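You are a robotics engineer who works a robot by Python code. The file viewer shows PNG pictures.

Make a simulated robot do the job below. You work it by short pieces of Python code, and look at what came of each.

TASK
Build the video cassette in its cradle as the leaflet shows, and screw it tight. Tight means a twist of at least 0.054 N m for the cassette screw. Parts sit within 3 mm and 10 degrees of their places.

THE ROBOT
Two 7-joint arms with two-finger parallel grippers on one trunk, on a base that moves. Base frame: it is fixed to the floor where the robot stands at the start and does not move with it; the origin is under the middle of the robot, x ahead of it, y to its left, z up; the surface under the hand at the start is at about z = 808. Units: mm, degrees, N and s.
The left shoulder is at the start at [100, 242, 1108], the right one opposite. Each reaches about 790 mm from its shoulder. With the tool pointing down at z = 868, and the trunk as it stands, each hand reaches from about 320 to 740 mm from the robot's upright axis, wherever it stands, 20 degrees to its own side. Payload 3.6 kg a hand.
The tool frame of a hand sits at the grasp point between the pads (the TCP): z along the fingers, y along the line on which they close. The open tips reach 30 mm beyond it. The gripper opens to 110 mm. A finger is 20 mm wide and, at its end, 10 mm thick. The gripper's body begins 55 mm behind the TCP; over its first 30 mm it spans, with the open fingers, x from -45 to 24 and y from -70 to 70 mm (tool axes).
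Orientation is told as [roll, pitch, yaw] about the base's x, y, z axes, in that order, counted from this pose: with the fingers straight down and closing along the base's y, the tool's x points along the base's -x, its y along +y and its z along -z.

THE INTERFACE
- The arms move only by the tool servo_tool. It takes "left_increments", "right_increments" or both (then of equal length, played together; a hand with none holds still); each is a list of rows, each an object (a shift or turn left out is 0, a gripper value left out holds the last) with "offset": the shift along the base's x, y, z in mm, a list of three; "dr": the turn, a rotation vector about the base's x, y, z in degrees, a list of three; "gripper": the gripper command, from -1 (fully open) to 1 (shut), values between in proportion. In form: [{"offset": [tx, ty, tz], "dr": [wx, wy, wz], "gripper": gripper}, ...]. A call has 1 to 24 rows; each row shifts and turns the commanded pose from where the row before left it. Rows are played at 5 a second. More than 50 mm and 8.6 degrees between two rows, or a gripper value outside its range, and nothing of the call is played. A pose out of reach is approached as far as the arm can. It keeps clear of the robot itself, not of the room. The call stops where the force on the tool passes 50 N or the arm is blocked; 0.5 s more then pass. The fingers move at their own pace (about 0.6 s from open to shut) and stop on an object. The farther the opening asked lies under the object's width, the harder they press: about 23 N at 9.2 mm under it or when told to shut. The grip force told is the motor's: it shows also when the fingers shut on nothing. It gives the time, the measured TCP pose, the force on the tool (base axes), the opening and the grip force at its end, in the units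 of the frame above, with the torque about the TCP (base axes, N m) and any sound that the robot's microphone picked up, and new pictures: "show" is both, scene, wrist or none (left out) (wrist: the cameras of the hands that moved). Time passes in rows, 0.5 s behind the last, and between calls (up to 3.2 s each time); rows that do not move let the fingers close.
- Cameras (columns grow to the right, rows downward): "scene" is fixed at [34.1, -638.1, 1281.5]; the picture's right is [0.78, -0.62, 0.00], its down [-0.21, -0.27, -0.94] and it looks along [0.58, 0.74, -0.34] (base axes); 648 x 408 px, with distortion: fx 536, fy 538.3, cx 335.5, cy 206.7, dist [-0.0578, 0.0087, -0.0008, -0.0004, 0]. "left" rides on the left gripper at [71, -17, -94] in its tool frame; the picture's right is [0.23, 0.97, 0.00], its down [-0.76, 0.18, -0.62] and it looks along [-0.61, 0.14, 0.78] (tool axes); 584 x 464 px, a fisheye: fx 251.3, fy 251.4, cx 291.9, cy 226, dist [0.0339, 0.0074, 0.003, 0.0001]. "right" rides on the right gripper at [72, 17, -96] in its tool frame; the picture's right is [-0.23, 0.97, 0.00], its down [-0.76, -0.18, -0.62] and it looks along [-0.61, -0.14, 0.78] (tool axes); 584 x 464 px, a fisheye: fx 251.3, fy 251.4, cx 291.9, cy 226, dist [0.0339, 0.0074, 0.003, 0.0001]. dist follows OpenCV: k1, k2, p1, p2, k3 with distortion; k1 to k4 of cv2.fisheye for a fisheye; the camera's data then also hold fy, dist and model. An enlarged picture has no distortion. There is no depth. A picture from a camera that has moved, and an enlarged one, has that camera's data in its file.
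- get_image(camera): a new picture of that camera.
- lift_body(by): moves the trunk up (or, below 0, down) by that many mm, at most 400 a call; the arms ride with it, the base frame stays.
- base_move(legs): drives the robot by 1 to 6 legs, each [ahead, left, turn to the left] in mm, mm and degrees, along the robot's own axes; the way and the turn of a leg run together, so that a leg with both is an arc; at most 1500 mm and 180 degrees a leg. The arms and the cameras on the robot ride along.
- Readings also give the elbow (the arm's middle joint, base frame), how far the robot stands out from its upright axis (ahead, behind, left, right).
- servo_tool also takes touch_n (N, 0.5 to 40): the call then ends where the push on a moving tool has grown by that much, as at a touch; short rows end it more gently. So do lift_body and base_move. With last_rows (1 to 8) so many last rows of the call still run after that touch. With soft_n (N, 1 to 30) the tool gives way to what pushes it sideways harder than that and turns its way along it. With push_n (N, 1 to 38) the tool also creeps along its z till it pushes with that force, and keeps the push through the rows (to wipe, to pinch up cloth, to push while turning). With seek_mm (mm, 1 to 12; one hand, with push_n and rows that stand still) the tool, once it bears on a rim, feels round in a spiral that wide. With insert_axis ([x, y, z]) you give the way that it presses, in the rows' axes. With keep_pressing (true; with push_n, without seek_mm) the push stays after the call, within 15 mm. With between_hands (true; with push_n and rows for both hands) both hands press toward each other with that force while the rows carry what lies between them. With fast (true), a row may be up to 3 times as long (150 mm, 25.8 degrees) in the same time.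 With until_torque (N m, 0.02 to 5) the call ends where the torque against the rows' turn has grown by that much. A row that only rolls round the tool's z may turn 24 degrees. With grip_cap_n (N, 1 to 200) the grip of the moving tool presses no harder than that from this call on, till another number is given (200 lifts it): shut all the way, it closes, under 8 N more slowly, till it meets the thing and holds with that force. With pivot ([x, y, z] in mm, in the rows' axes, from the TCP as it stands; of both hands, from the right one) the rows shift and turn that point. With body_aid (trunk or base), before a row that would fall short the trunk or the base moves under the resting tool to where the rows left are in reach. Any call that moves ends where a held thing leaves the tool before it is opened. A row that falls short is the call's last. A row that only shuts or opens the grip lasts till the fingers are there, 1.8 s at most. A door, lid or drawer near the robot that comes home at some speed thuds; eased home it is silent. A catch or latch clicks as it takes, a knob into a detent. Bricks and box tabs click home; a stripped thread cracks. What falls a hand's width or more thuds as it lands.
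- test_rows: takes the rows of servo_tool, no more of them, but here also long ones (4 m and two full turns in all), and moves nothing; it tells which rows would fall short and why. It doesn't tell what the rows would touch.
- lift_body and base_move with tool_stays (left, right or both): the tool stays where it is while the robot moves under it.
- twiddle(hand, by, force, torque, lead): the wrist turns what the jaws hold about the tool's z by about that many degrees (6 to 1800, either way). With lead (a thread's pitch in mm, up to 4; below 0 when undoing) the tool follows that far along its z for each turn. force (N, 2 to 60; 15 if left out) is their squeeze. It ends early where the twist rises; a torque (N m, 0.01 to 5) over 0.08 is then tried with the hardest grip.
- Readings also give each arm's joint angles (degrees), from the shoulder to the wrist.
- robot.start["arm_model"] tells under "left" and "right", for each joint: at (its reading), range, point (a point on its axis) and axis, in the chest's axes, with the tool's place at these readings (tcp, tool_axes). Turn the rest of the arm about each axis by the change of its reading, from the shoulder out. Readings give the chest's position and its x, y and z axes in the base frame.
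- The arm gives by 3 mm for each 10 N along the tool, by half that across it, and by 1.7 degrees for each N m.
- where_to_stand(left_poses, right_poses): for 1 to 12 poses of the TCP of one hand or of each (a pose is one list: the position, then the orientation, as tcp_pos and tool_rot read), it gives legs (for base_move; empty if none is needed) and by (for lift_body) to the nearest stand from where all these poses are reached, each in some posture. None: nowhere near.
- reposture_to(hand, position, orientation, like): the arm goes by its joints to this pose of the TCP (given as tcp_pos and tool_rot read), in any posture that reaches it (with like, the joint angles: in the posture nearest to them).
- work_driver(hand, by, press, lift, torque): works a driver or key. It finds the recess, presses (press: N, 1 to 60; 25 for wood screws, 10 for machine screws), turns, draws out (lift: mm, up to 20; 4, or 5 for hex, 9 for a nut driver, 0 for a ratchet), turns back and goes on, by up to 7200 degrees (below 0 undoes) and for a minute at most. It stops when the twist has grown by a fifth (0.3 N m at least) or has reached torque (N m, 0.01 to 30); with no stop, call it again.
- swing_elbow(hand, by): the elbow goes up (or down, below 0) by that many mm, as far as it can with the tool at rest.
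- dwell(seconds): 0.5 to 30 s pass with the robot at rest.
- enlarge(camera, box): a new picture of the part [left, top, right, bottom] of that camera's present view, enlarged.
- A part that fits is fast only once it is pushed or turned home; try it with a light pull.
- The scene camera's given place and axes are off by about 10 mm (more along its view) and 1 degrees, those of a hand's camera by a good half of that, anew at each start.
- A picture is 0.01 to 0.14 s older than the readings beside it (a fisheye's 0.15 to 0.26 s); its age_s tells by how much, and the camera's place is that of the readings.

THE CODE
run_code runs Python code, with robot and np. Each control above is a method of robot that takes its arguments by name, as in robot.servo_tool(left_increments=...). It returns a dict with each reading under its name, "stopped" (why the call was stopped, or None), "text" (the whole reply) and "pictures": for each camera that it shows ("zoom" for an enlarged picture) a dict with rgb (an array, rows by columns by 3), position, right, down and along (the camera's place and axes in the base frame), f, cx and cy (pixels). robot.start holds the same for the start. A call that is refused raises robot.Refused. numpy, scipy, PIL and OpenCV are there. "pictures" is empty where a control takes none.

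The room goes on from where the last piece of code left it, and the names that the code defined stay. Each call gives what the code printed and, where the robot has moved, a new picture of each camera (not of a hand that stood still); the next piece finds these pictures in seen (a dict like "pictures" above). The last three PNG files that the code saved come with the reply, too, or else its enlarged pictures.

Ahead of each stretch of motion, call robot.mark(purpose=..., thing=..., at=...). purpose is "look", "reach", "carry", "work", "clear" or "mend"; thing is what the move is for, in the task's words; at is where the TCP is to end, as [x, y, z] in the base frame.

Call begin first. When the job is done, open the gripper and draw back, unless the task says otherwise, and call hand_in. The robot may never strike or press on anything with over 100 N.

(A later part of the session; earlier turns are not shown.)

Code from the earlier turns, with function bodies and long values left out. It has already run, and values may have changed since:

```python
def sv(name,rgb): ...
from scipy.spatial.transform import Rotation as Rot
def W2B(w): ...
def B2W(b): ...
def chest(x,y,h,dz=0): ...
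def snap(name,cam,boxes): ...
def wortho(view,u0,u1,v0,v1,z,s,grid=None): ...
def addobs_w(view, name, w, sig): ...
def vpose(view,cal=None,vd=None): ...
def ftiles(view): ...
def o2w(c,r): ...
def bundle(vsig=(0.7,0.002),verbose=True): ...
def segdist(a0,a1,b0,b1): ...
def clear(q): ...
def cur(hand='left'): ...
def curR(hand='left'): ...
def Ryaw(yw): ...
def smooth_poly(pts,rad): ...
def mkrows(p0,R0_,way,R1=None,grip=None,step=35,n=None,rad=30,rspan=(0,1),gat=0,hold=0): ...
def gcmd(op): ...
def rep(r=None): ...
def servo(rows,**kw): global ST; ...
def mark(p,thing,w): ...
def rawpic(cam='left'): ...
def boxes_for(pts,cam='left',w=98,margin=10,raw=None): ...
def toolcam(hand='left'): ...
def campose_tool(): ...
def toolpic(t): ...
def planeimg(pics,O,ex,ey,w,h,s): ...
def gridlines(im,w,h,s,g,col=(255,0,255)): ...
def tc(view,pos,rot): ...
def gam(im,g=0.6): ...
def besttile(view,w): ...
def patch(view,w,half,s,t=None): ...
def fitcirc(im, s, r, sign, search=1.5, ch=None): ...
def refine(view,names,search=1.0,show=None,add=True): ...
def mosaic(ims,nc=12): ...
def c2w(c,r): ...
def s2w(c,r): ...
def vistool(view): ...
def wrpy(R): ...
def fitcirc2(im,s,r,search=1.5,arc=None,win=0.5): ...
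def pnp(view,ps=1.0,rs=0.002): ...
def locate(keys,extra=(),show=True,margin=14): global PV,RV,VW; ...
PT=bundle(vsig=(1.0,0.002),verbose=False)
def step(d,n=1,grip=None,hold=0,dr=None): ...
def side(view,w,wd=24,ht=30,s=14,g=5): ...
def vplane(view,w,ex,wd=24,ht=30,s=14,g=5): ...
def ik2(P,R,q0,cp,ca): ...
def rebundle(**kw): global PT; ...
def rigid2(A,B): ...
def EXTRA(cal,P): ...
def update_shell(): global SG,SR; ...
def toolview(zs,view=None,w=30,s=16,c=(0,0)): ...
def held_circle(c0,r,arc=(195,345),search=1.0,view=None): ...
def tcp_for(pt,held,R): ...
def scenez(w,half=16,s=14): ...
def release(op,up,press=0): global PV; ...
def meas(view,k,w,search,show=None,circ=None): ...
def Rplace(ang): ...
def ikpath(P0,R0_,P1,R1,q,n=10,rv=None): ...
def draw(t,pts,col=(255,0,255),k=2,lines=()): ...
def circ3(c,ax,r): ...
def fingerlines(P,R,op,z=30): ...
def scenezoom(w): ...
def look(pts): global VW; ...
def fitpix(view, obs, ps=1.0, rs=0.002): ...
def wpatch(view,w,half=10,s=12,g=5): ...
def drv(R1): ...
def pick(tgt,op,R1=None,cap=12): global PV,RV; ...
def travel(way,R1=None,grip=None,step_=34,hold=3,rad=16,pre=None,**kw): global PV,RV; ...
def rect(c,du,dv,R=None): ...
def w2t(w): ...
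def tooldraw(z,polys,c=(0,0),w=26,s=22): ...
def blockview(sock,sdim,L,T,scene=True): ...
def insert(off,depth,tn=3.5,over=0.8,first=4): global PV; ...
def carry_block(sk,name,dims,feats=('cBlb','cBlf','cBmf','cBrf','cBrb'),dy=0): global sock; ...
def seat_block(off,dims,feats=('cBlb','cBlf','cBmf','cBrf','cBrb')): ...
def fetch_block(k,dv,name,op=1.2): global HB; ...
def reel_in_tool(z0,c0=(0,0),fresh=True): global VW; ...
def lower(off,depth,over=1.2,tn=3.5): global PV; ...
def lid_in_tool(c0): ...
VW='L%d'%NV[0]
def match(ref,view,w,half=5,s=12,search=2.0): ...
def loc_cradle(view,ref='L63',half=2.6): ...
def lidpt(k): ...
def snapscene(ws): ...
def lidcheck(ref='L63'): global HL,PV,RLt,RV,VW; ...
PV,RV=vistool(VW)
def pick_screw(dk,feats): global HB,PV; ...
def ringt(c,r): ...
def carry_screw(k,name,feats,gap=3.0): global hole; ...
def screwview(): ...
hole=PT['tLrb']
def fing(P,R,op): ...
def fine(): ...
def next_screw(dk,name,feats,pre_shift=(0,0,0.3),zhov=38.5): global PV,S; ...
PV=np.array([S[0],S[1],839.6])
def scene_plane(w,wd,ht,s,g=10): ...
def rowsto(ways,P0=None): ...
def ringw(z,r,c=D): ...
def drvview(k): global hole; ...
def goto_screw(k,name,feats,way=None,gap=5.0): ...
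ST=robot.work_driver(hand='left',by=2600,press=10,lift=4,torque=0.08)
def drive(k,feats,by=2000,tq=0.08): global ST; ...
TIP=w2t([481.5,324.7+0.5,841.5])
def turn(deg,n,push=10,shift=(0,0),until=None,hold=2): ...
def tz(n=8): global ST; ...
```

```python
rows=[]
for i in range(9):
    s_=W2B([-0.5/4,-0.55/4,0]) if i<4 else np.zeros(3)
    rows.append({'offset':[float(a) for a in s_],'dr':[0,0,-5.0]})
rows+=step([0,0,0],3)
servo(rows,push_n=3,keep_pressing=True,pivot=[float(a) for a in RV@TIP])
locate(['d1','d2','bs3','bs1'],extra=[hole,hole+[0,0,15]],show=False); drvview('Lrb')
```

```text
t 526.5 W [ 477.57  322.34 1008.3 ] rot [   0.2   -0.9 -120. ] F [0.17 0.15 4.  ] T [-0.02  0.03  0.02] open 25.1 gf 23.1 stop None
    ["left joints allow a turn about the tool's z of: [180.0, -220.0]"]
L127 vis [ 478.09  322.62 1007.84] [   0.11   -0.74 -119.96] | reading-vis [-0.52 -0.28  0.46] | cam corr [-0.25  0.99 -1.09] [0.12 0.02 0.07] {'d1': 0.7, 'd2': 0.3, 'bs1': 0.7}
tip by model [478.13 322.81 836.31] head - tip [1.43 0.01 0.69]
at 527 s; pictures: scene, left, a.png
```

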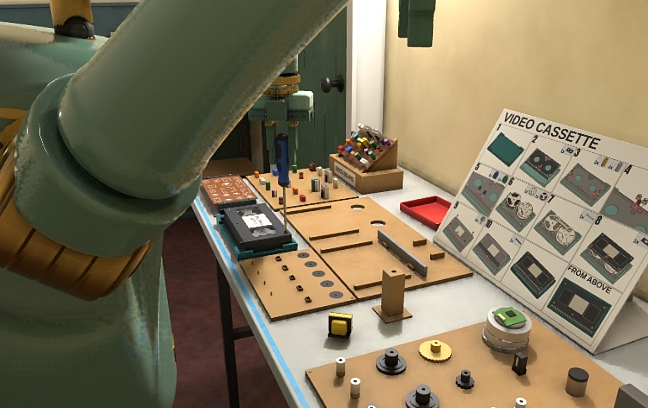

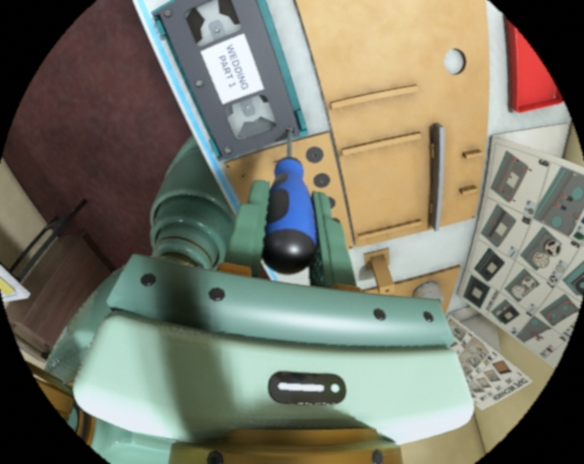

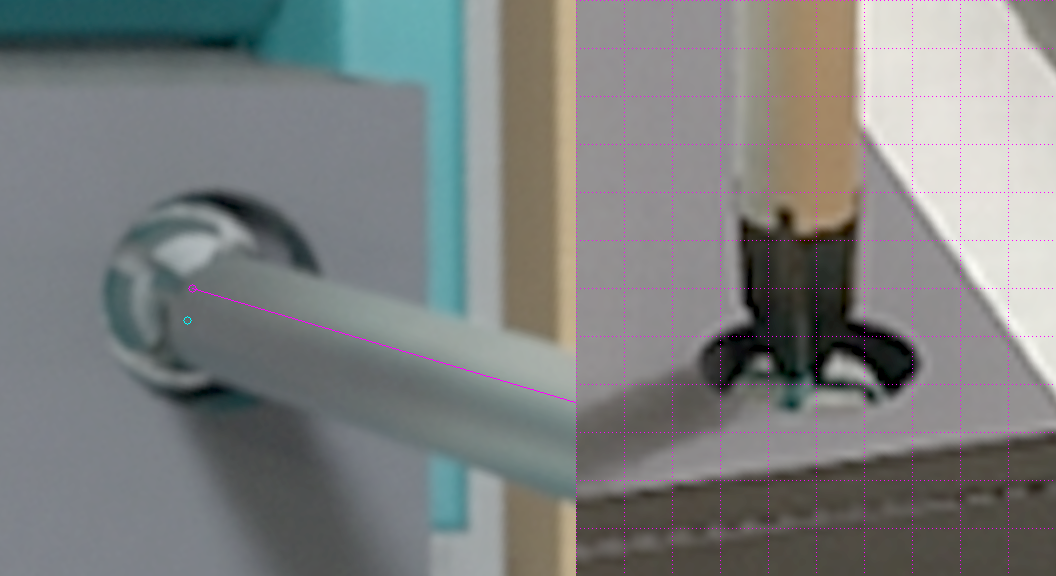

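```python
servo(step([0,0,0],2),push_n=10,seek_mm=2.5)
print(ST['text'].split('\n')[-4:])
locate(['d1','d2','bs3','bs1'],extra=[hole,hole+[0,0,15]],show=False); drvview('Lrb')
```

```text
t 543.0 W [ 477.28  322.26 1006.  ] rot [   0.6   -0.3 -120.5] F [ 1.03 -0.76  8.8 ] T [-0.22 -0.05  0.  ] open 25.1 gf 23.1 stop None
    ["left joints allow a turn about the tool's z of: [180.0, -210.0]", 'the left tool went since the first touch: [-0.6, -0.1, -2.9]']
['robot x, y, heading: [69.1, -6.6, -14.6]', 'stands out: [472.0, 327.0, 591.0, 463.0]', 'chest position: [135.4, -18.9, 1137.9]', 'chest axes: [[0.9491, -0.2477, -0.1944], [0.2526, 0.9676, 0.0004], [0.188, -0.0494, 0.9809]]']
L128 vis [ 477.96  323.   1004.51] [   0.51   -0.29 -120.28] | reading-vis [-0.68 -0.74  1.49] | cam corr [-1.02 -0.91 -0.23] [-0.01  0.11  0.05] {'d1': 0.1, 'd2': 0.6, 'bs1': 0.6}
tip by model [479.72 323.74 832.98] head - tip [-0.16 -0.91  4.02]
at 543 s; pictures: scene, a.png
```

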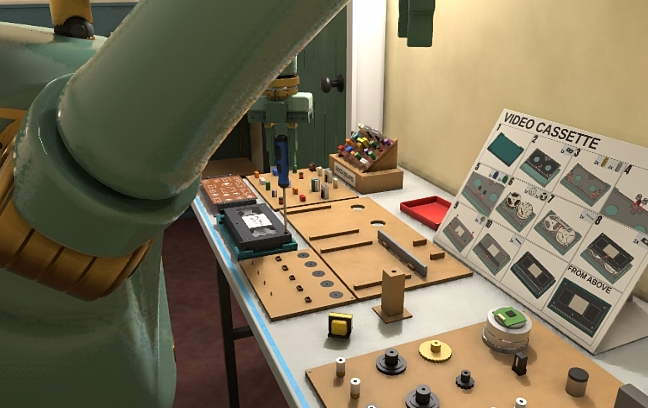

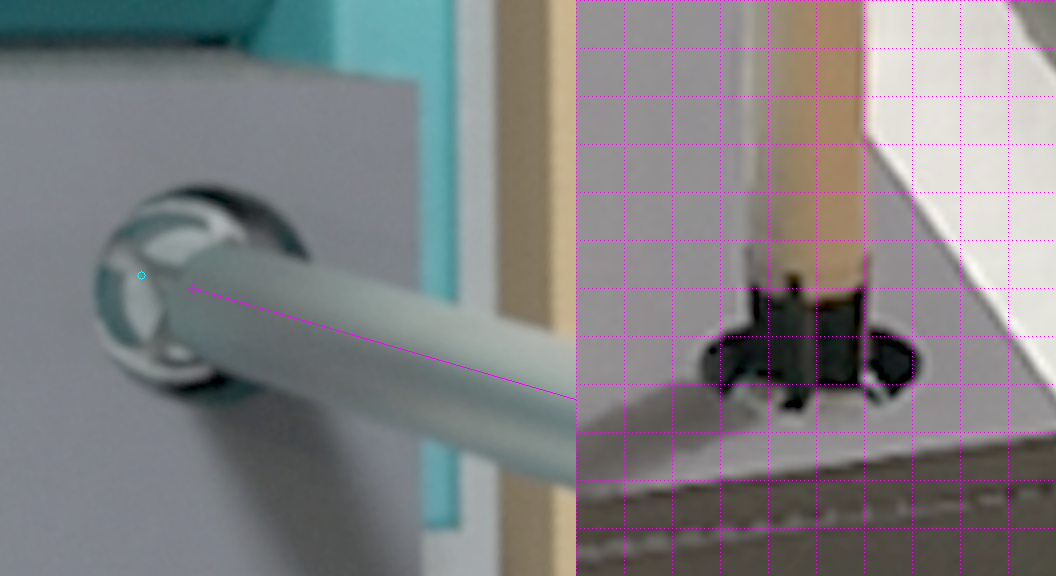

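```python
servo(step([0.4,-0.9,0],2,hold=2),push_n=12,keep_pressing=True)
T0=np.array(ST['left_torque'])
turn(60,20,push=12,until=0.07,hold=2)
print(ST['stopped'],ST['left_torque'])
locate(['d1','d2','bs3','bs1'],extra=[hole,hole+[0,0,15]],show=False); drvview('Lrb')
```

```text
t 544.0 W [ 477.1  321.8 1006. ] rot [   0.5    0.  -120.4] F [-0.03 -1.04 10.4 ] T [-0.14  0.01  0.06] open 25.1 gf 22.6 stop None
    ["left joints allow a turn about the tool's z of: [180.0, -210.0]"]
t 546.3 W [ 477.34  322.07 1006.  ] rot [   0.6   -0.1 -131.4] F [0.02 0.32 1.1 ] T [0.01 0.02 0.05] open 25.1 gf 23.0 stop stopped in row 5 (left hand): the torque grew by the amount asked; the commanded pose is now the measured one
    ["left joints allow a turn about the tool's z of: [170.0, -230.0]", 'stopped in row 5 (left hand): the torque grew by the amount asked; the commanded pose is now the measured one']
stopped in row 5 (left hand): the torque grew by the amount asked; the commanded pose is now the measured one [0.02, 0.02, 0.05]
L129 vis [ 477.55  322.32 1004.97] [   0.3    -0.01 -131.08] | reading-vis [-0.21 -0.26  1.03] | cam corr [ 0.42  0.85 -0.32] [ 0.08 -0.01  0.09] {'d1': 0.7, 'd2': 0.3, 'bs1': 0.6}
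tip by model [479.48 323.79 833.45] head - tip [ 0.08 -0.96  3.55]
at 546 s; pictures: scene, left, a.png
```

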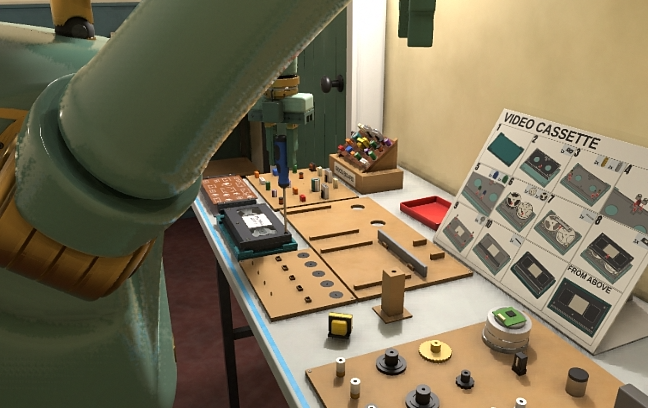

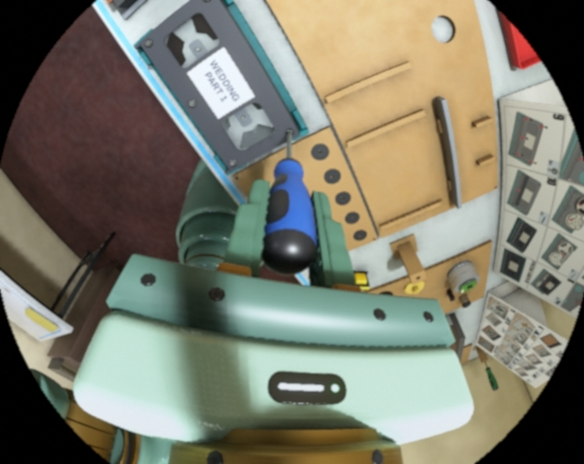

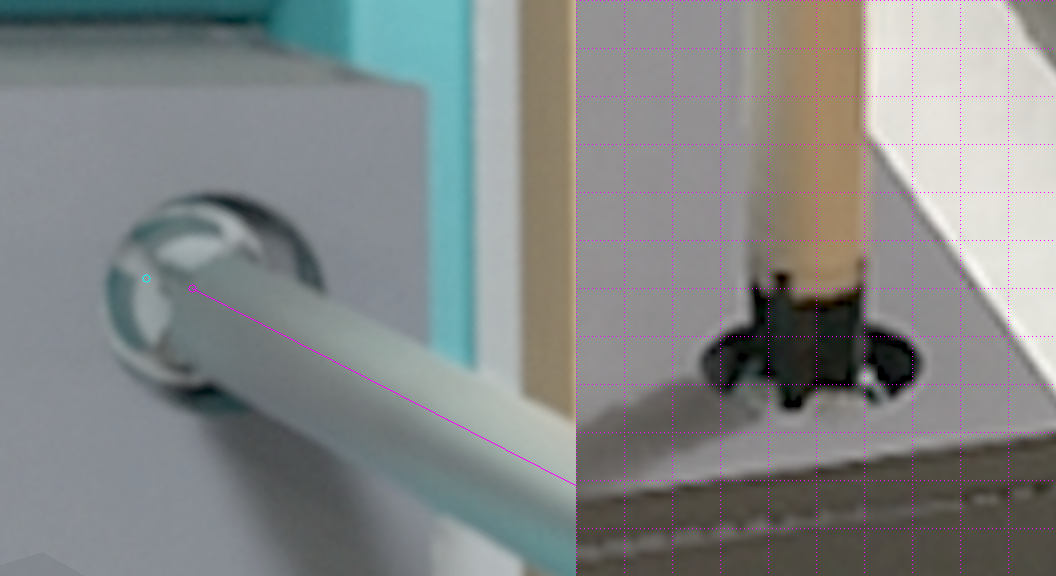

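```python
def tavg(n=6):
    global ST
    T=[];F=[]
    for i in range(n):
        ST=robot.dwell(seconds=0.5); T.append(ST['left_torque']); F.append(ST['left_ft_force'])
    T=np.array(T); print('Tz',T[:,2],'mean',T.mean(0).round(3),'F',np.mean(F,0).round(1),'yaw',ST['left_tool_rot']); return T[:,2].mean()
tavg(4)
turn(3,2,push=12,hold=2)
tavg(6)
```

```text
Tz [0.02 0.01 0.02 0.01] mean [0.01 0.06 0.01] F [-0.1  0.5  1.2] yaw [0.6, -0.1, -146.3]
t 549.3 W [ 477.58  321.93 1006.  ] rot [   0.4    0.  -134. ] F [-1.15  0.42 11.7 ] T [0.07 0.1  0.06] open 25.1 gf 22.6 stop None
    ["left joints allow a turn about the tool's z of: [160.0, -220.0]"]
Tz [0.04 0.07 0.09 0.   0.04 0.  ] mean [0.07 0.08 0.04] F [-0.3  0.5 11.6] yaw [0.4, 0.0, -148.9]
at 552 s; pictures: scene
```

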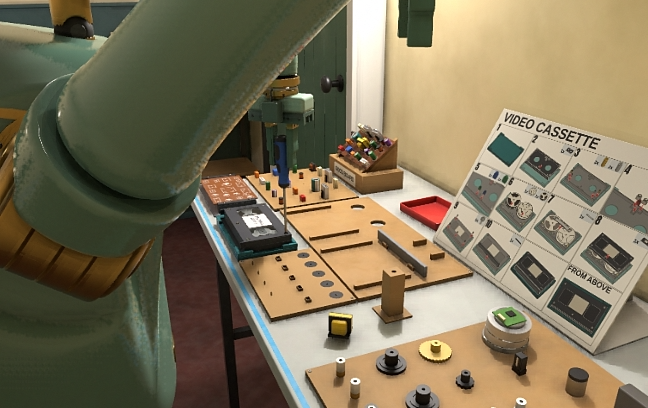

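```python
KS=['Llb','Llf','Lmf','Lrf']
locate(['d1','d2','bs3','bs1'],extra=[PT['t'+k] for k in KS],show=False)
def headimg(k,z=840.2,s=30,half=6):
    h=PT['t'+k]; return gam(wortho(VW,h[0]-half,h[0]+half,h[1]-half,h[1]+half,z,s),0.6)
sv('a.png',np.vstack([np.hstack([headimg(k) for k in KS]),np.hstack([scenez(PT['t'+k]+[0,0,2],half=6,s=30) for k in KS])]))
print(PV,wrpy(RV),TIP)
```

```text
L130 vis [ 477.88  323.02 1005.08] [   0.36   -0.15 -133.9 ] | reading-vis [-0.2  -1.06  0.92] | cam corr [0.26 0.11 0.09] [0.02 0.01 0.08] {'d1': 0.4, 'd2': 0.2, 'bs1': 0.6}
[ 477.88  323.02 1005.08] [   0.36   -0.15 -133.9 ] [  2.39  -0.4  171.52]
at 552 s; pictures: a.png
```

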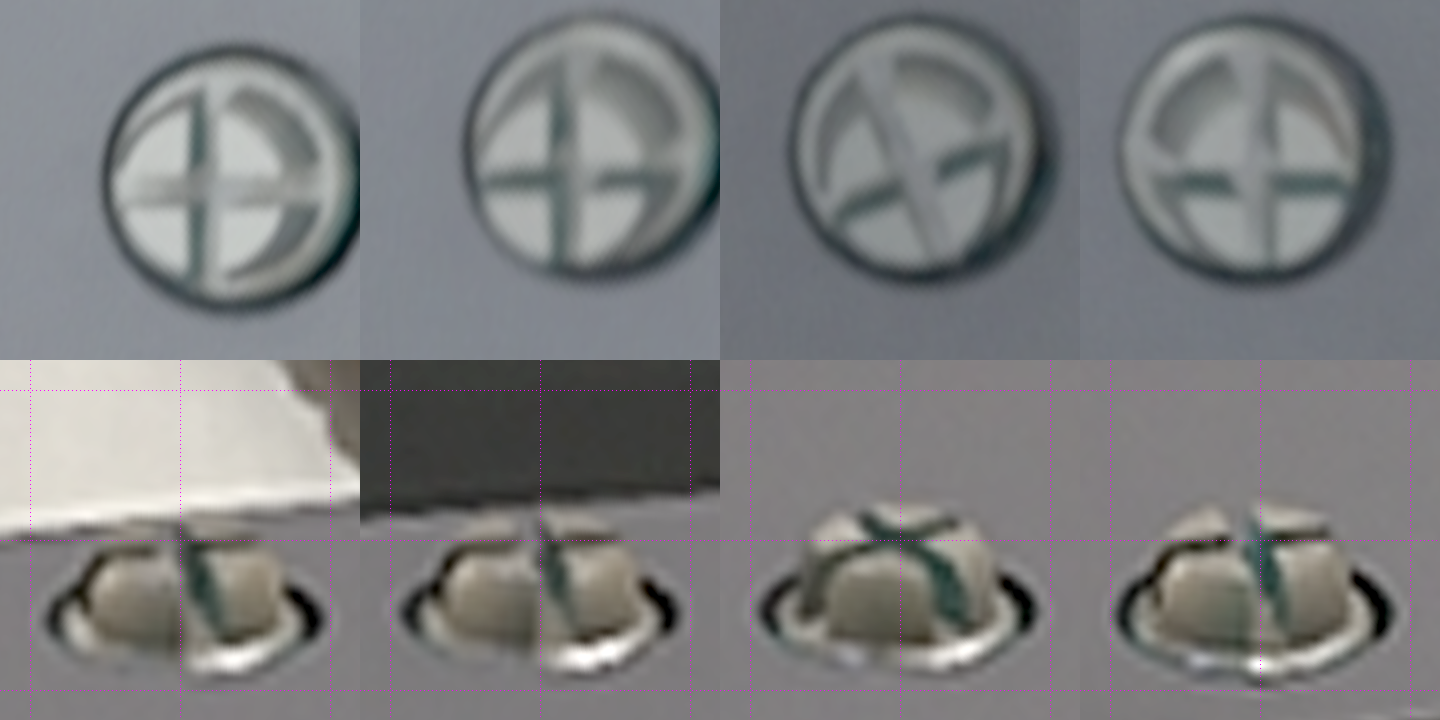

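```python
print(w2t([479.56,322.83,833.9]), ST['left_tool_rot'])
XA={'Llb':0.5,'Llf':1.0,'Lmf':21.0,'Lrf':-1.0}
yaw0=wrpy(RV)[2]
for k in KS:
    h=PT['t'+k]; res=[]
    for y0,st in [(91,270),(91,300),(91,330),(111,360),(1,180),(1,270),(22,270),(112,270),(181,270)]:
        rows=rowsto([[PV[0],PV[1],1025]])+step([h[0]-PV[0],h[1]-PV[1],0],4,dr=[0,0,y0-yaw0])+step([0,0,-17],1)+step([0,0,0],4,dr=[0,0,-st])
        tx=robot.test_rows(left_increments=rows)['text']; res.append((y0,st,'ok' if 'every row' in tx else tx[28:42]))
    print(k,res)
```

```text
[  1.47   0.25 171.18] [0.4, 0.0, -148.9]
Llb [(91, 270, 'ok'), (91, 300, 'ok'), (91, 330, 'ok'), (111, 360, 'ok'), (1, 180, 'ok'), (1, 270, 'ok'), (22, 270, 'ok'), (112, 270, 'ok'), (181, 270, 'row 5, 6, 7 (r')]
Llf [(91, 270, 'ok'), (91, 300, 'ok'), (91, 330, 'ok'), (111, 360, 'ok'), (1, 180, 'ok'), (1, 270, 'row 10 (row 10'), (22, 270, 'ok'), (112, 270, 'ok'), (181, 270, 'row 5, 6, 7 (r')]
Lmf [(91, 270, 'row 5 (row 5: '), (91, 300, 'row 5 (row 5: '), (91, 330, 'row 5 (row 5: '), (111, 360, 'row 5, 6, 7 (r'), (1, 180, 'ok'), (1, 270, 'row 10 (row 10'), (22, 270, 'ok'), (112, 270, 'row 5, 6, 7 (r'), (181, 270, 'row 4, 5, 6, 7')]
Lrf [(91, 270, 'row 5, 6 (row '), (91, 300, 'row 5, 6 (row '), (91, 330, 'row 5, 6 (row '), (111, 360, 'row 5, 6, 7 (r'), (1, 180, 'ok'), (1, 270, 'ok'), (22, 270, 'ok'), (112, 270, 'row 5, 6, 7 (r'), (181, 270, 'row 4, 5, 6, 7')]
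at 552 s; pictures: scene
```

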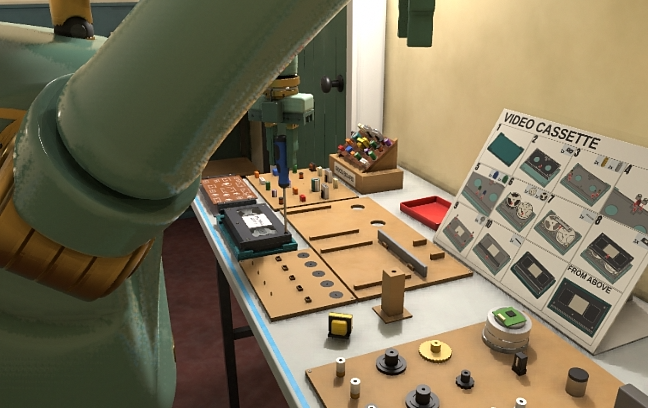

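```python
mark('clear','right rear screw',PV+[1.6,0,18])
R1=Ryaw(wrpy(RV)[2]+6)
servo(step([1.5,-0.2,0.8],3,dr=drv(R1),hold=6))
PV=np.array([479.5,322.8,1005.2]); RV=R1
TIP=np.array([0.4,0.0,171.2]); HT=840.3
def Ry(y): return Ryaw(y)
def goto_screw2(k,yaw,dyaw,feats,gap=3.0,lift=(2.5,5,7)):
    # dyaw: signed roll to make on the way (deg, ccw from above)
    global PV,RV
    h=PT['t'+k]; R1=Ryaw(yaw); hov=tcp_for(h*[1,1,0]+[0,0,HT+gap],TIP,R1)
    mark('carry','screwdriver',hov)
    rows=[]; P0=PV.copy()
    for dz in lift: rows+=step([0,0,dz],1); P0=P0+[0,0,dz]
    n=int(max(np.ceil(abs(dyaw)/16),np.ceil(np.linalg.norm(hov-P0)/24),5)); n=min(n,14)
    w=np.sin(np.linspace(0,np.pi,n+2)[1:-1])**0.6; w/=w.sum()
    tilt=np.degrees(Rot.from_matrix(Ryaw(yaw-dyaw)@RV.T).as_rotvec())
    rows[-1]['dr']=[float(a) for a in tilt]
    top=hov+[0,0,7]
    for a in w: rows+=step((top-P0)*a,1,dr=[0,0,dyaw*a])
    rows+=step([0,0,-4.5],1)+step([0,0,-2.5],1,hold=4)
    tr=robot.test_rows(left_increments=rows)['text']; assert 'every row' in tr,tr
    servo(rows,fast=True); PV=hov; RV=R1
    locate(feats,extra=[h,h+[0,0,15]],show=False); drvview(k)
goto_screw2('Llb',1.5,1.5-wrpy(RV)[2],['bs3','bs1','d1','d2'])
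```

```text
t 554.2 W [ 477.78  321.57 1005.4 ] rot [   0.1   -0.2 -128.5] F [-0.43 -0.73  8.3 ] T [-0.12  0.12 -0.06] open 25.1 gf 23.3 stop None
    ["left joints allow a turn about the tool's z of: [170.0, -210.0]"]
t 557.9 W [ 478.38  492.36 1010.7 ] rot [0.3 0.2 0.8] F [ 0.23  0.68 -1.1 ] T [0.04 0.04 0.01] open 25.1 gf 23.5 stop None
    ["left joints allow a turn about the tool's z of: [240.0, -100.0]"]
L131 vis [ 479.44  491.89 1010.48] [0.22 0.34 0.88] | reading-vis [-1.06  0.47  0.22] | cam corr [ 0.33 -1.76  0.34] [-0.1   0.04  0.03] {'bs1': 0.6, 'd1': 0.4, 'd2': 0.2}
tip by model [478.01 492.53 839.29] head - tip [ 0.51 -0.7   1.01]
at 558 s; pictures: scene, left, a.png
```

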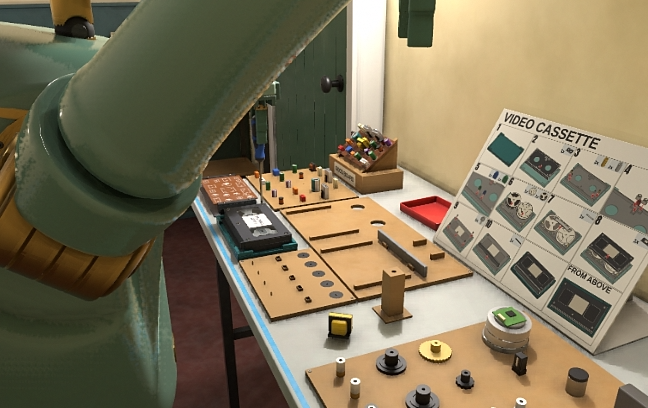

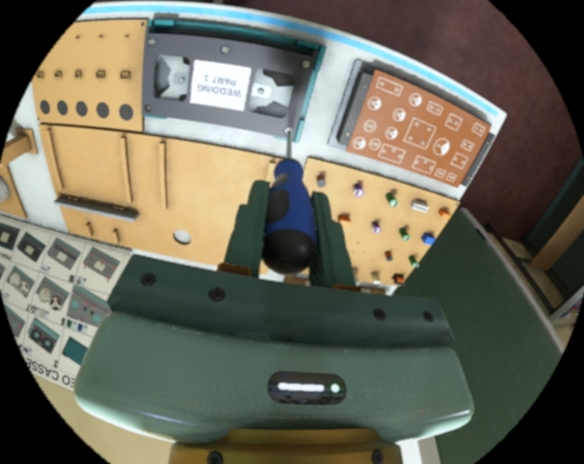

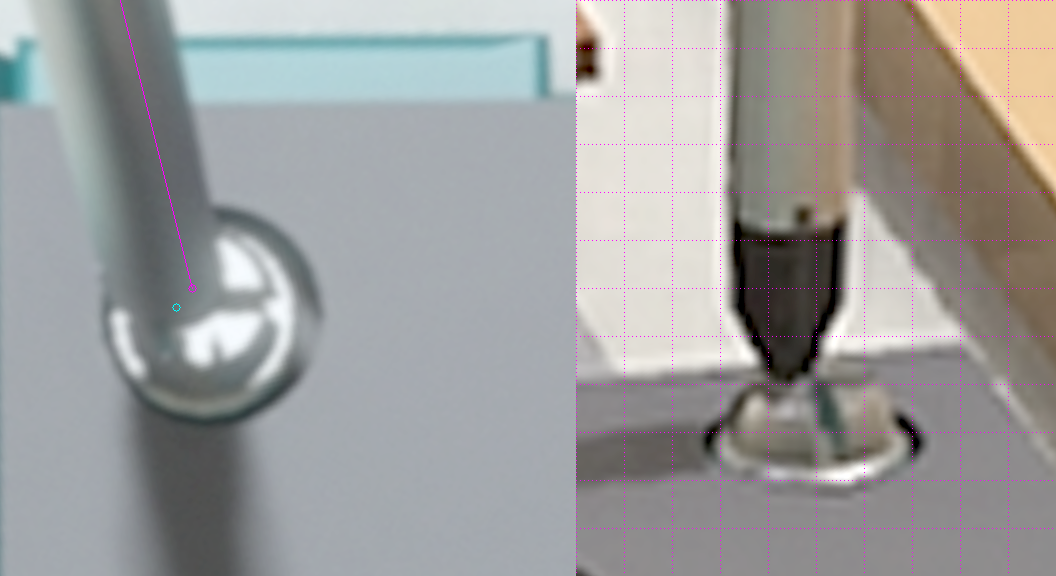

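```python
mark('work','left rear screw',PV+[0.6,-1.3,-3])
servo(step([0.55,-1.05,0.7],1,hold=3))
locate(['bs3','bs1','d1','d2'],extra=[hole,hole+[0,0,15],PT['tLrb']],show=False); drvview('Llb')
sv('b.png',np.hstack([headimg('Lrb',z=837.0),scenez(PT['tLrb']+[0,0,2],half=6,s=30)]))
```

```text
t 558.8 W [ 478.55  490.96 1011.4 ] rot [0.2 0.2 0.8] F [-0.48 -0.13 -0.9 ] T [ 0.01 -0.02 -0.01] open 25.1 gf 23.2 stop None
    ["left joints allow a turn about the tool's z of: [240.0, -100.0]"]
L132 vis [ 480.33  490.49 1010.68] [0.16 0.28 0.88] | reading-vis [-1.78  0.47  0.72] | cam corr [ 0.22 -1.25  0.39] [-0.08  0.05  0.05] {'bs1': 0.6, 'd1': 0.5, 'd2': 0.2}
tip by model [479.08 490.95 839.48] head - tip [-0.55  0.87  0.82]
at 559 s; pictures: scene, a.png, b.png
```

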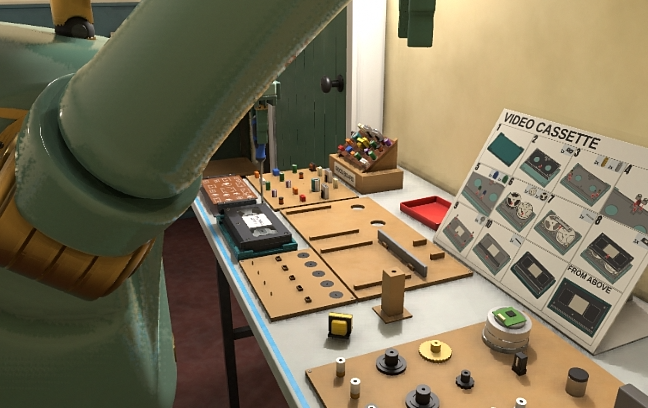

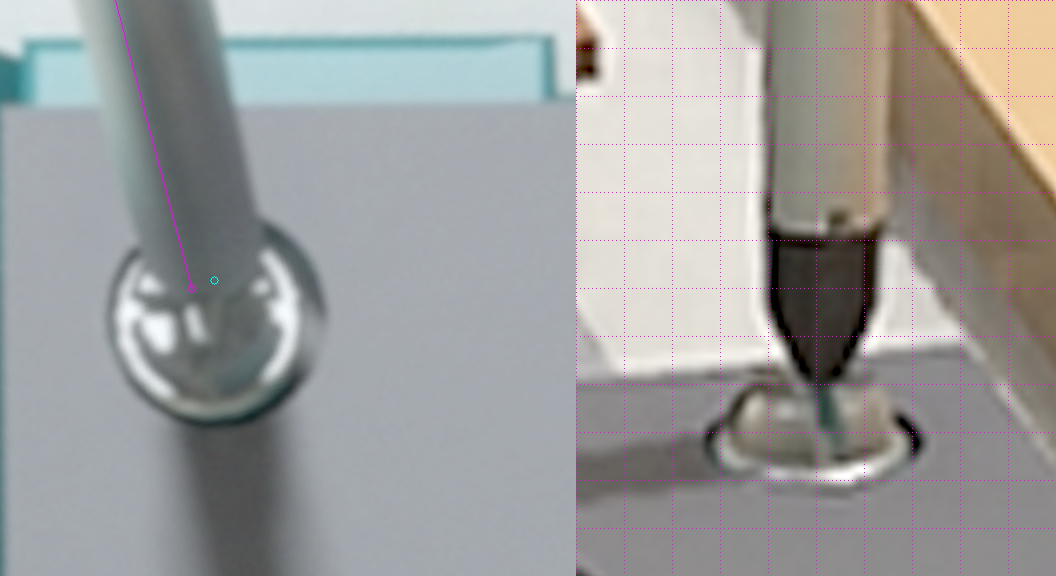

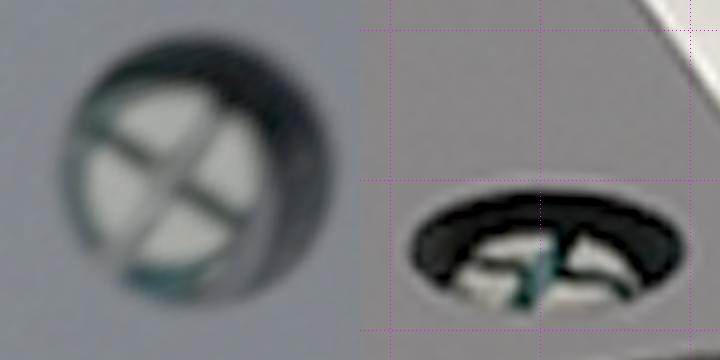

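```python
def bitz(k):
    h=PT['t'+k]; c=h*[1,1,0]+[0,0,845.0]
    t=scenezoom(c); o=t['position']; P=W2B(c); d=P-o; d[2]=0; d/=np.linalg.norm(d); ex=np.array([d[1],-d[0],0])
    im=planeimg([t],P,ex,[0,0,-1],8,20,20).astype(float).mean(2)
    col=np.median(im[:,55:95],axis=1); ref=np.median(col[:60]); lo=np.percentile(col,8)
    i=np.argmax(col<(ref+lo)/2); return 845+10-i/20
print(bitz('Llb'))
servo(step([-0.45,0.1,0],3,hold=4),push_n=4,keep_pressing=True)
print(bitz('Llb'))
locate(['bs3','bs1','d1','d2'],extra=[hole,hole+[0,0,15]],show=False); drvview('Llb')
```

```text
845.5
t 560.6 W [ 478.38  490.81 1009.3 ] rot [0.2 0.  1.3] F [-0.72 -0.4   3.3 ] T [-0.04 -0.1  -0.02] open 25.1 gf 22.9 stop None
    ["left joints allow a turn about the tool's z of: [240.0, -100.0]"]
842.95
L133 vis [ 477.74  491.39 1007.44] [-0.   -0.02  1.15] | reading-vis [ 0.65 -0.58  1.86] | cam corr [ 0.4  -0.78 -0.3 ] [-0.06 -0.04 -0.13] {'bs1': 0.8, 'd1': 0.3, 'd2': 1.1}
tip by model [477.39 491.38 836.24] head - tip [1.13 0.44 4.06]
at 561 s; pictures: scene, a.png
```

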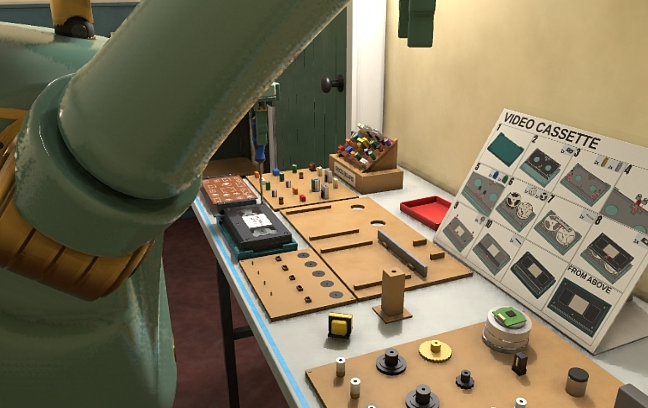

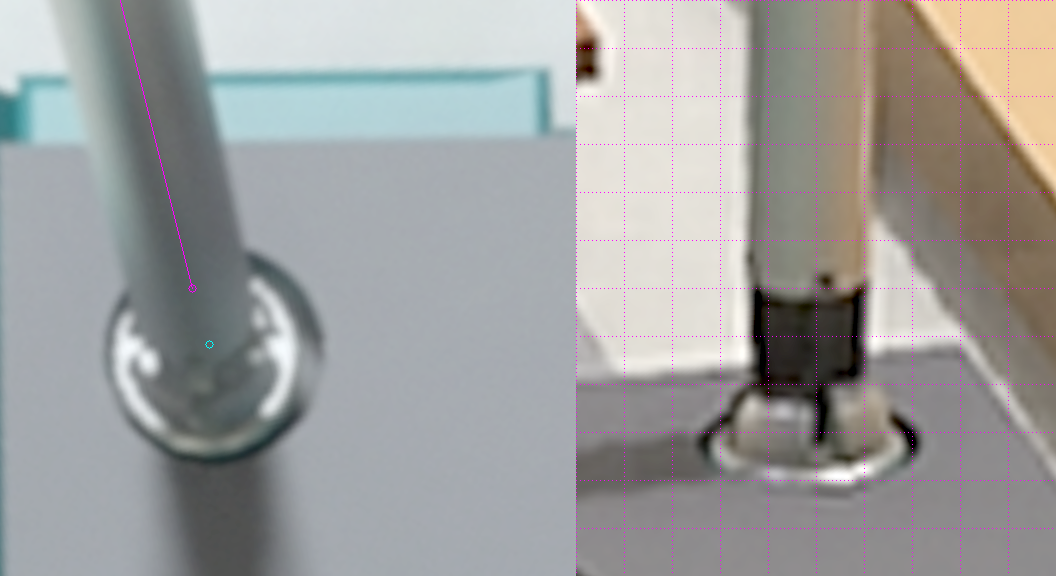

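```python
def rollrows(deg,mx=24.0,ramp=True):
    a=abs(deg); n=int(np.ceil((a+1.0*mx)/mx)) if ramp else int(np.ceil(a/mx))
    w=np.ones(n)
    if ramp: w[0]=w[-1]=0.5
    w=w/w.sum()*deg
    return [{'offset':[0,0,0],'dr':[0,0,float(x)]} for x in w]
rows=step(B2W([0.4,-0.2,0]),1)+rollrows(-270)+step([0,0,0],1)
t0=ST['time']
servo(rows,push_n=8,keep_pressing=True,until_torque=0.07)
print('dt',ST['time']-t0,'bitz',bitz('Llb'))
locate(['bs3','bs1','d1','d2'],extra=[hole,hole+[0,0,15]],show=False); drvview('Llb')
```

```text
t 563.5 W [ 478.88  491.67 1007.8 ] rot [  0.2   0.  120.5] F [-1.15  0.83  6.3 ] T [ 0.07  0.2  -0.02] open 25.1 gf 22.9 stop None
    ['left hand out of reach, approached as far as the arm can: row 13 (row 13: joint 7 at its end (1 is at the shoulder); short by 0.0 mm and 18.0 degrees)', "left joints allow a turn about the tool's z of: [0.0, -340.0]"]
dt 2.8999999999999773 bitz 842.35
L134 vis [ 477.32  493.7  1007.12] [  0.23   0.01 120.54] | reading-vis [ 1.56 -2.03  0.68] | cam corr [-0.47  0.59  0.15] [0.05 0.02 0.01] {'bs3': 0.1}
tip by model [476.95 492.98 835.92] head - tip [ 1.57 -1.16  4.38]
at 564 s; pictures: scene, left, a.png
```

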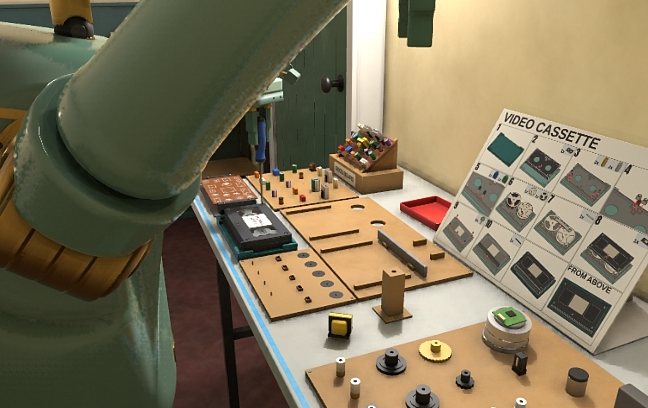

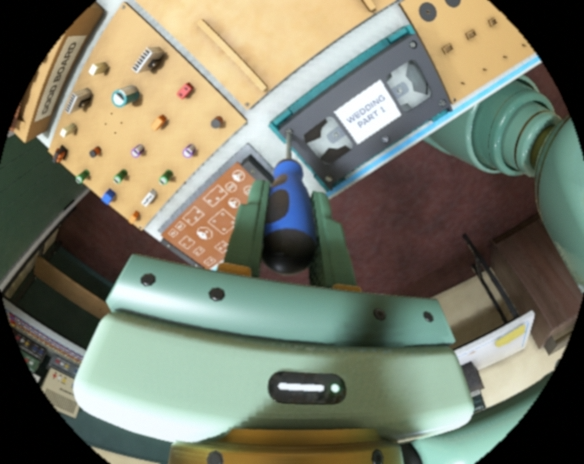

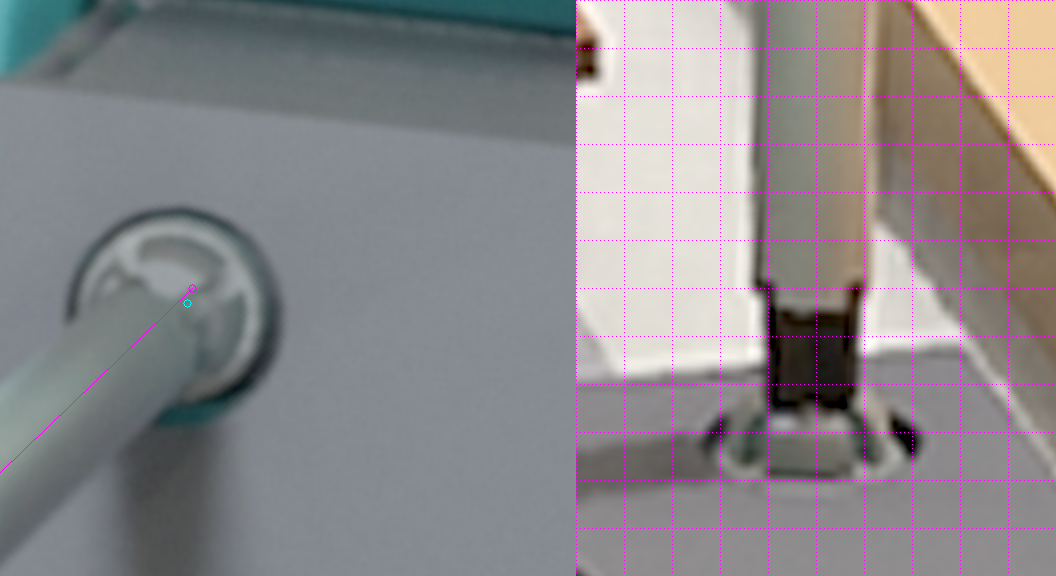

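```python
def windback(deg=270,up=6.6,play=7.0,shift=(0,0),down=0.0):
    rows=[{'offset':[0,0,up*0.35],'dr':[0,0,play]},{'offset':[0,0,up*0.65]},{'offset':[0,0,0]}]
    rr=rollrows(deg,mx=25.0)
    for r_ in rr: r_['offset']=[float(a) for a in W2B([shift[0],shift[1],0])/len(rr)]
    rows+=rr+step([0,0,-down],1,hold=2)
    servo(rows,fast=True)
windback()
print(bitz('Llb'))
locate(['bs3','bs1','d1','d2'],extra=[hole,hole+[0,0,15]],show=False); drvview('Llb')
```

```text
t 567.2 W [ 479.9   491.32 1011.5 ] rot [ 0.3  0.3 37.5] F [ 0.3  -0.34 -0.4 ] T [-0.01  0.02  0.  ] open 25.1 gf 23.6 stop None
    ["left joints allow a turn about the tool's z of: [280.0, -60.0]"]
846.75
L135 vis [ 480.85  491.19 1011.57] [ 0.23  0.32 37.5 ] | reading-vis [-0.95  0.13 -0.07] | cam corr [ 0.77 -0.6   0.09] [-0.05 -0.04 -0.03] {'bs3': 0.2}
tip by model [479.35 490.91 840.37] head - tip [-0.83  0.91 -0.07]
at 567 s; pictures: scene, left, a.png
```

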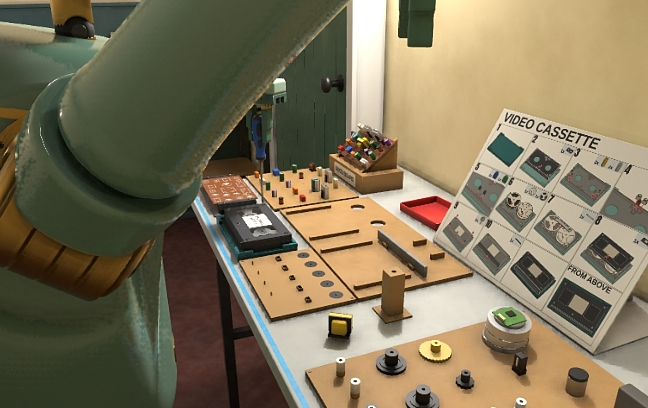

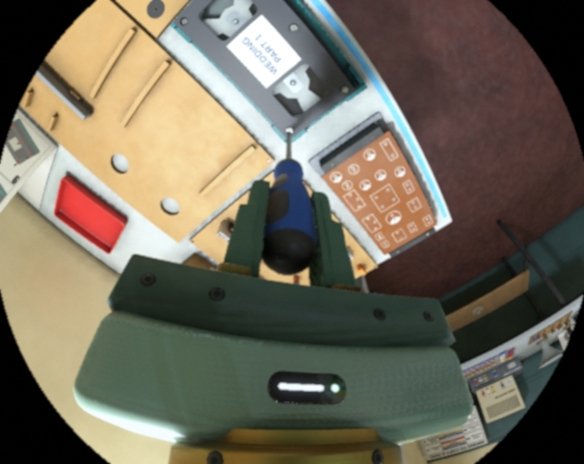

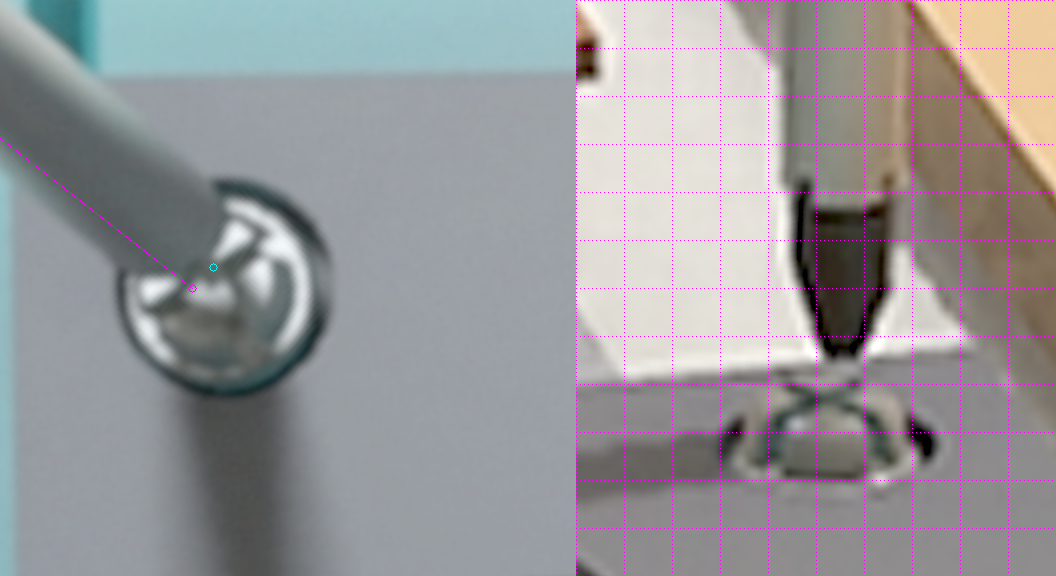

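```python
def engage(k,shift,zexp,push=4):
    servo(step([shift[0]*0.6,shift[1]*0.6,-1.2],1)+step([shift[0]*0.4,shift[1]*0.4,0],2,hold=4),push_n=push,keep_pressing=True)
    z=bitz(k); print('   bitz',z,'expected',zexp); return z<zexp+0.9
def stroke(k,deg=277,push=8,until=0.07,relax=True):
    T=np.array(ST['left_torque']); sh=np.clip(np.array([-T[1],T[0],0])/0.171*0.6,-0.8,0.8)*(np.abs(np.array([T[1],T[0],0]))>0.05) if relax else np.zeros(3)
    rows=rollrows(-deg)+step([0,0,0],1)
    rows[0]['offset']=[0,0,0]
    servo(rows,push_n=push,keep_pressing=True,until_torque=until)
    z=bitz(k); print('   after stroke bitz',z); return z
ok=engage('Llb',(-0.6,0.15),842.35)
if ok: z=stroke('Llb',275)
locate(['bs3','bs1','d1','d2'],extra=[hole,hole+[0,0,15]],show=False); drvview('Llb')
```

```text
t 568.8 W [ 479.79  490.98 1010.5 ] rot [ 0.2  0.  37.3] F [-0.81  0.72  4.3 ] T [0.05 0.   0.03] open 25.1 gf 23.2 stop None
    ["left joints allow a turn about the tool's z of: [280.0, -60.0]"]
   bitz 845.0 expected 842.35
L136 vis [ 479.6   491.18 1010.49] [ 0.24 -0.   37.35] | reading-vis [ 0.19 -0.2   0.01] | cam corr [ 1.16 -0.56  0.21] [-0.05 -0.07 -0.03] {'bs3': 0.2}
tip by model [478.84 491.51 839.3 ] head - tip [-0.32  0.31  1.  ]
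at 569 s; pictures: scene, a.png
```

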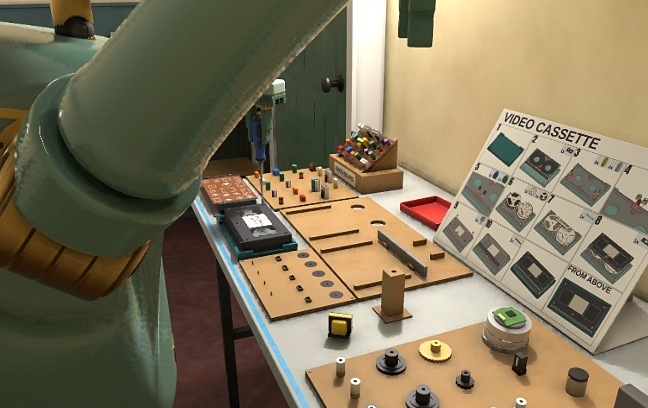

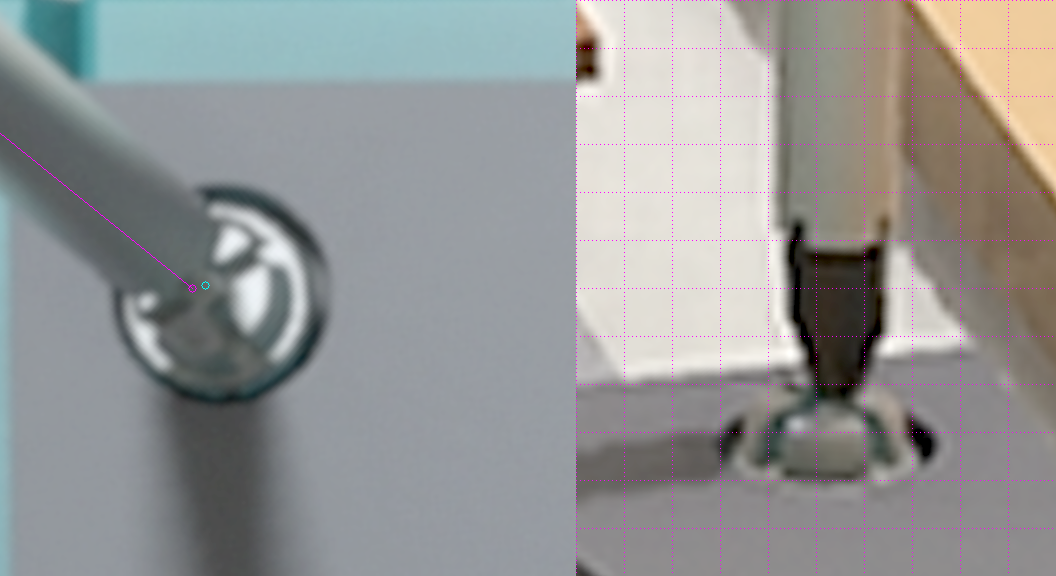

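```python
def slide(k,shift,zexp,push=3.5,n=4):
    servo(step([shift[0],shift[1],0],n,hold=3),push_n=push,keep_pressing=True)
    z=bitz(k); print('   bitz',z,'expected',zexp); return z<zexp+0.9
ok=slide('Llb',(-0.65,-0.55),842.35)
if ok: z=stroke('Llb',275)
locate(['bs3','bs1','d1','d2'],extra=[hole,hole+[0,0,15]],show=False); drvview('Llb')
```

```text
t 570.4 W [ 478.11  491.05 1008.9 ] rot [ 0.2  0.  37.4] F [ 0.22 -0.05 -0.9 ] T [ 0.04 -0.1   0.02] open 25.1 gf 22.9 stop None
    ["left joints allow a turn about the tool's z of: [280.0, -60.0]"]
   bitz 842.85 expected 842.35
t 573.5 W [ 476.31  491.6  1007.1 ] rot [ -0.3   0.5 122.4] F [0.41 0.42 7.9 ] T [ 0.08 -0.15  0.02] open 25.1 gf 23.0 stop None
    ["left joints allow a turn about the tool's z of: [0.0, -340.0]"]
   after stroke bitz 841.75
L137 vis [ 476.49  492.96 1007.09] [ -0.44   0.37 122.49] | reading-vis [-0.18 -1.36  0.01] | cam corr [1.09 1.7  0.36] [ 0.09 -0.09 -0.02] {'bs3': 0.3}
tip by model [478.4  492.41 835.9 ] head - tip [ 0.12 -0.58  4.4 ]
at 574 s; pictures: scene, left, a.png
```

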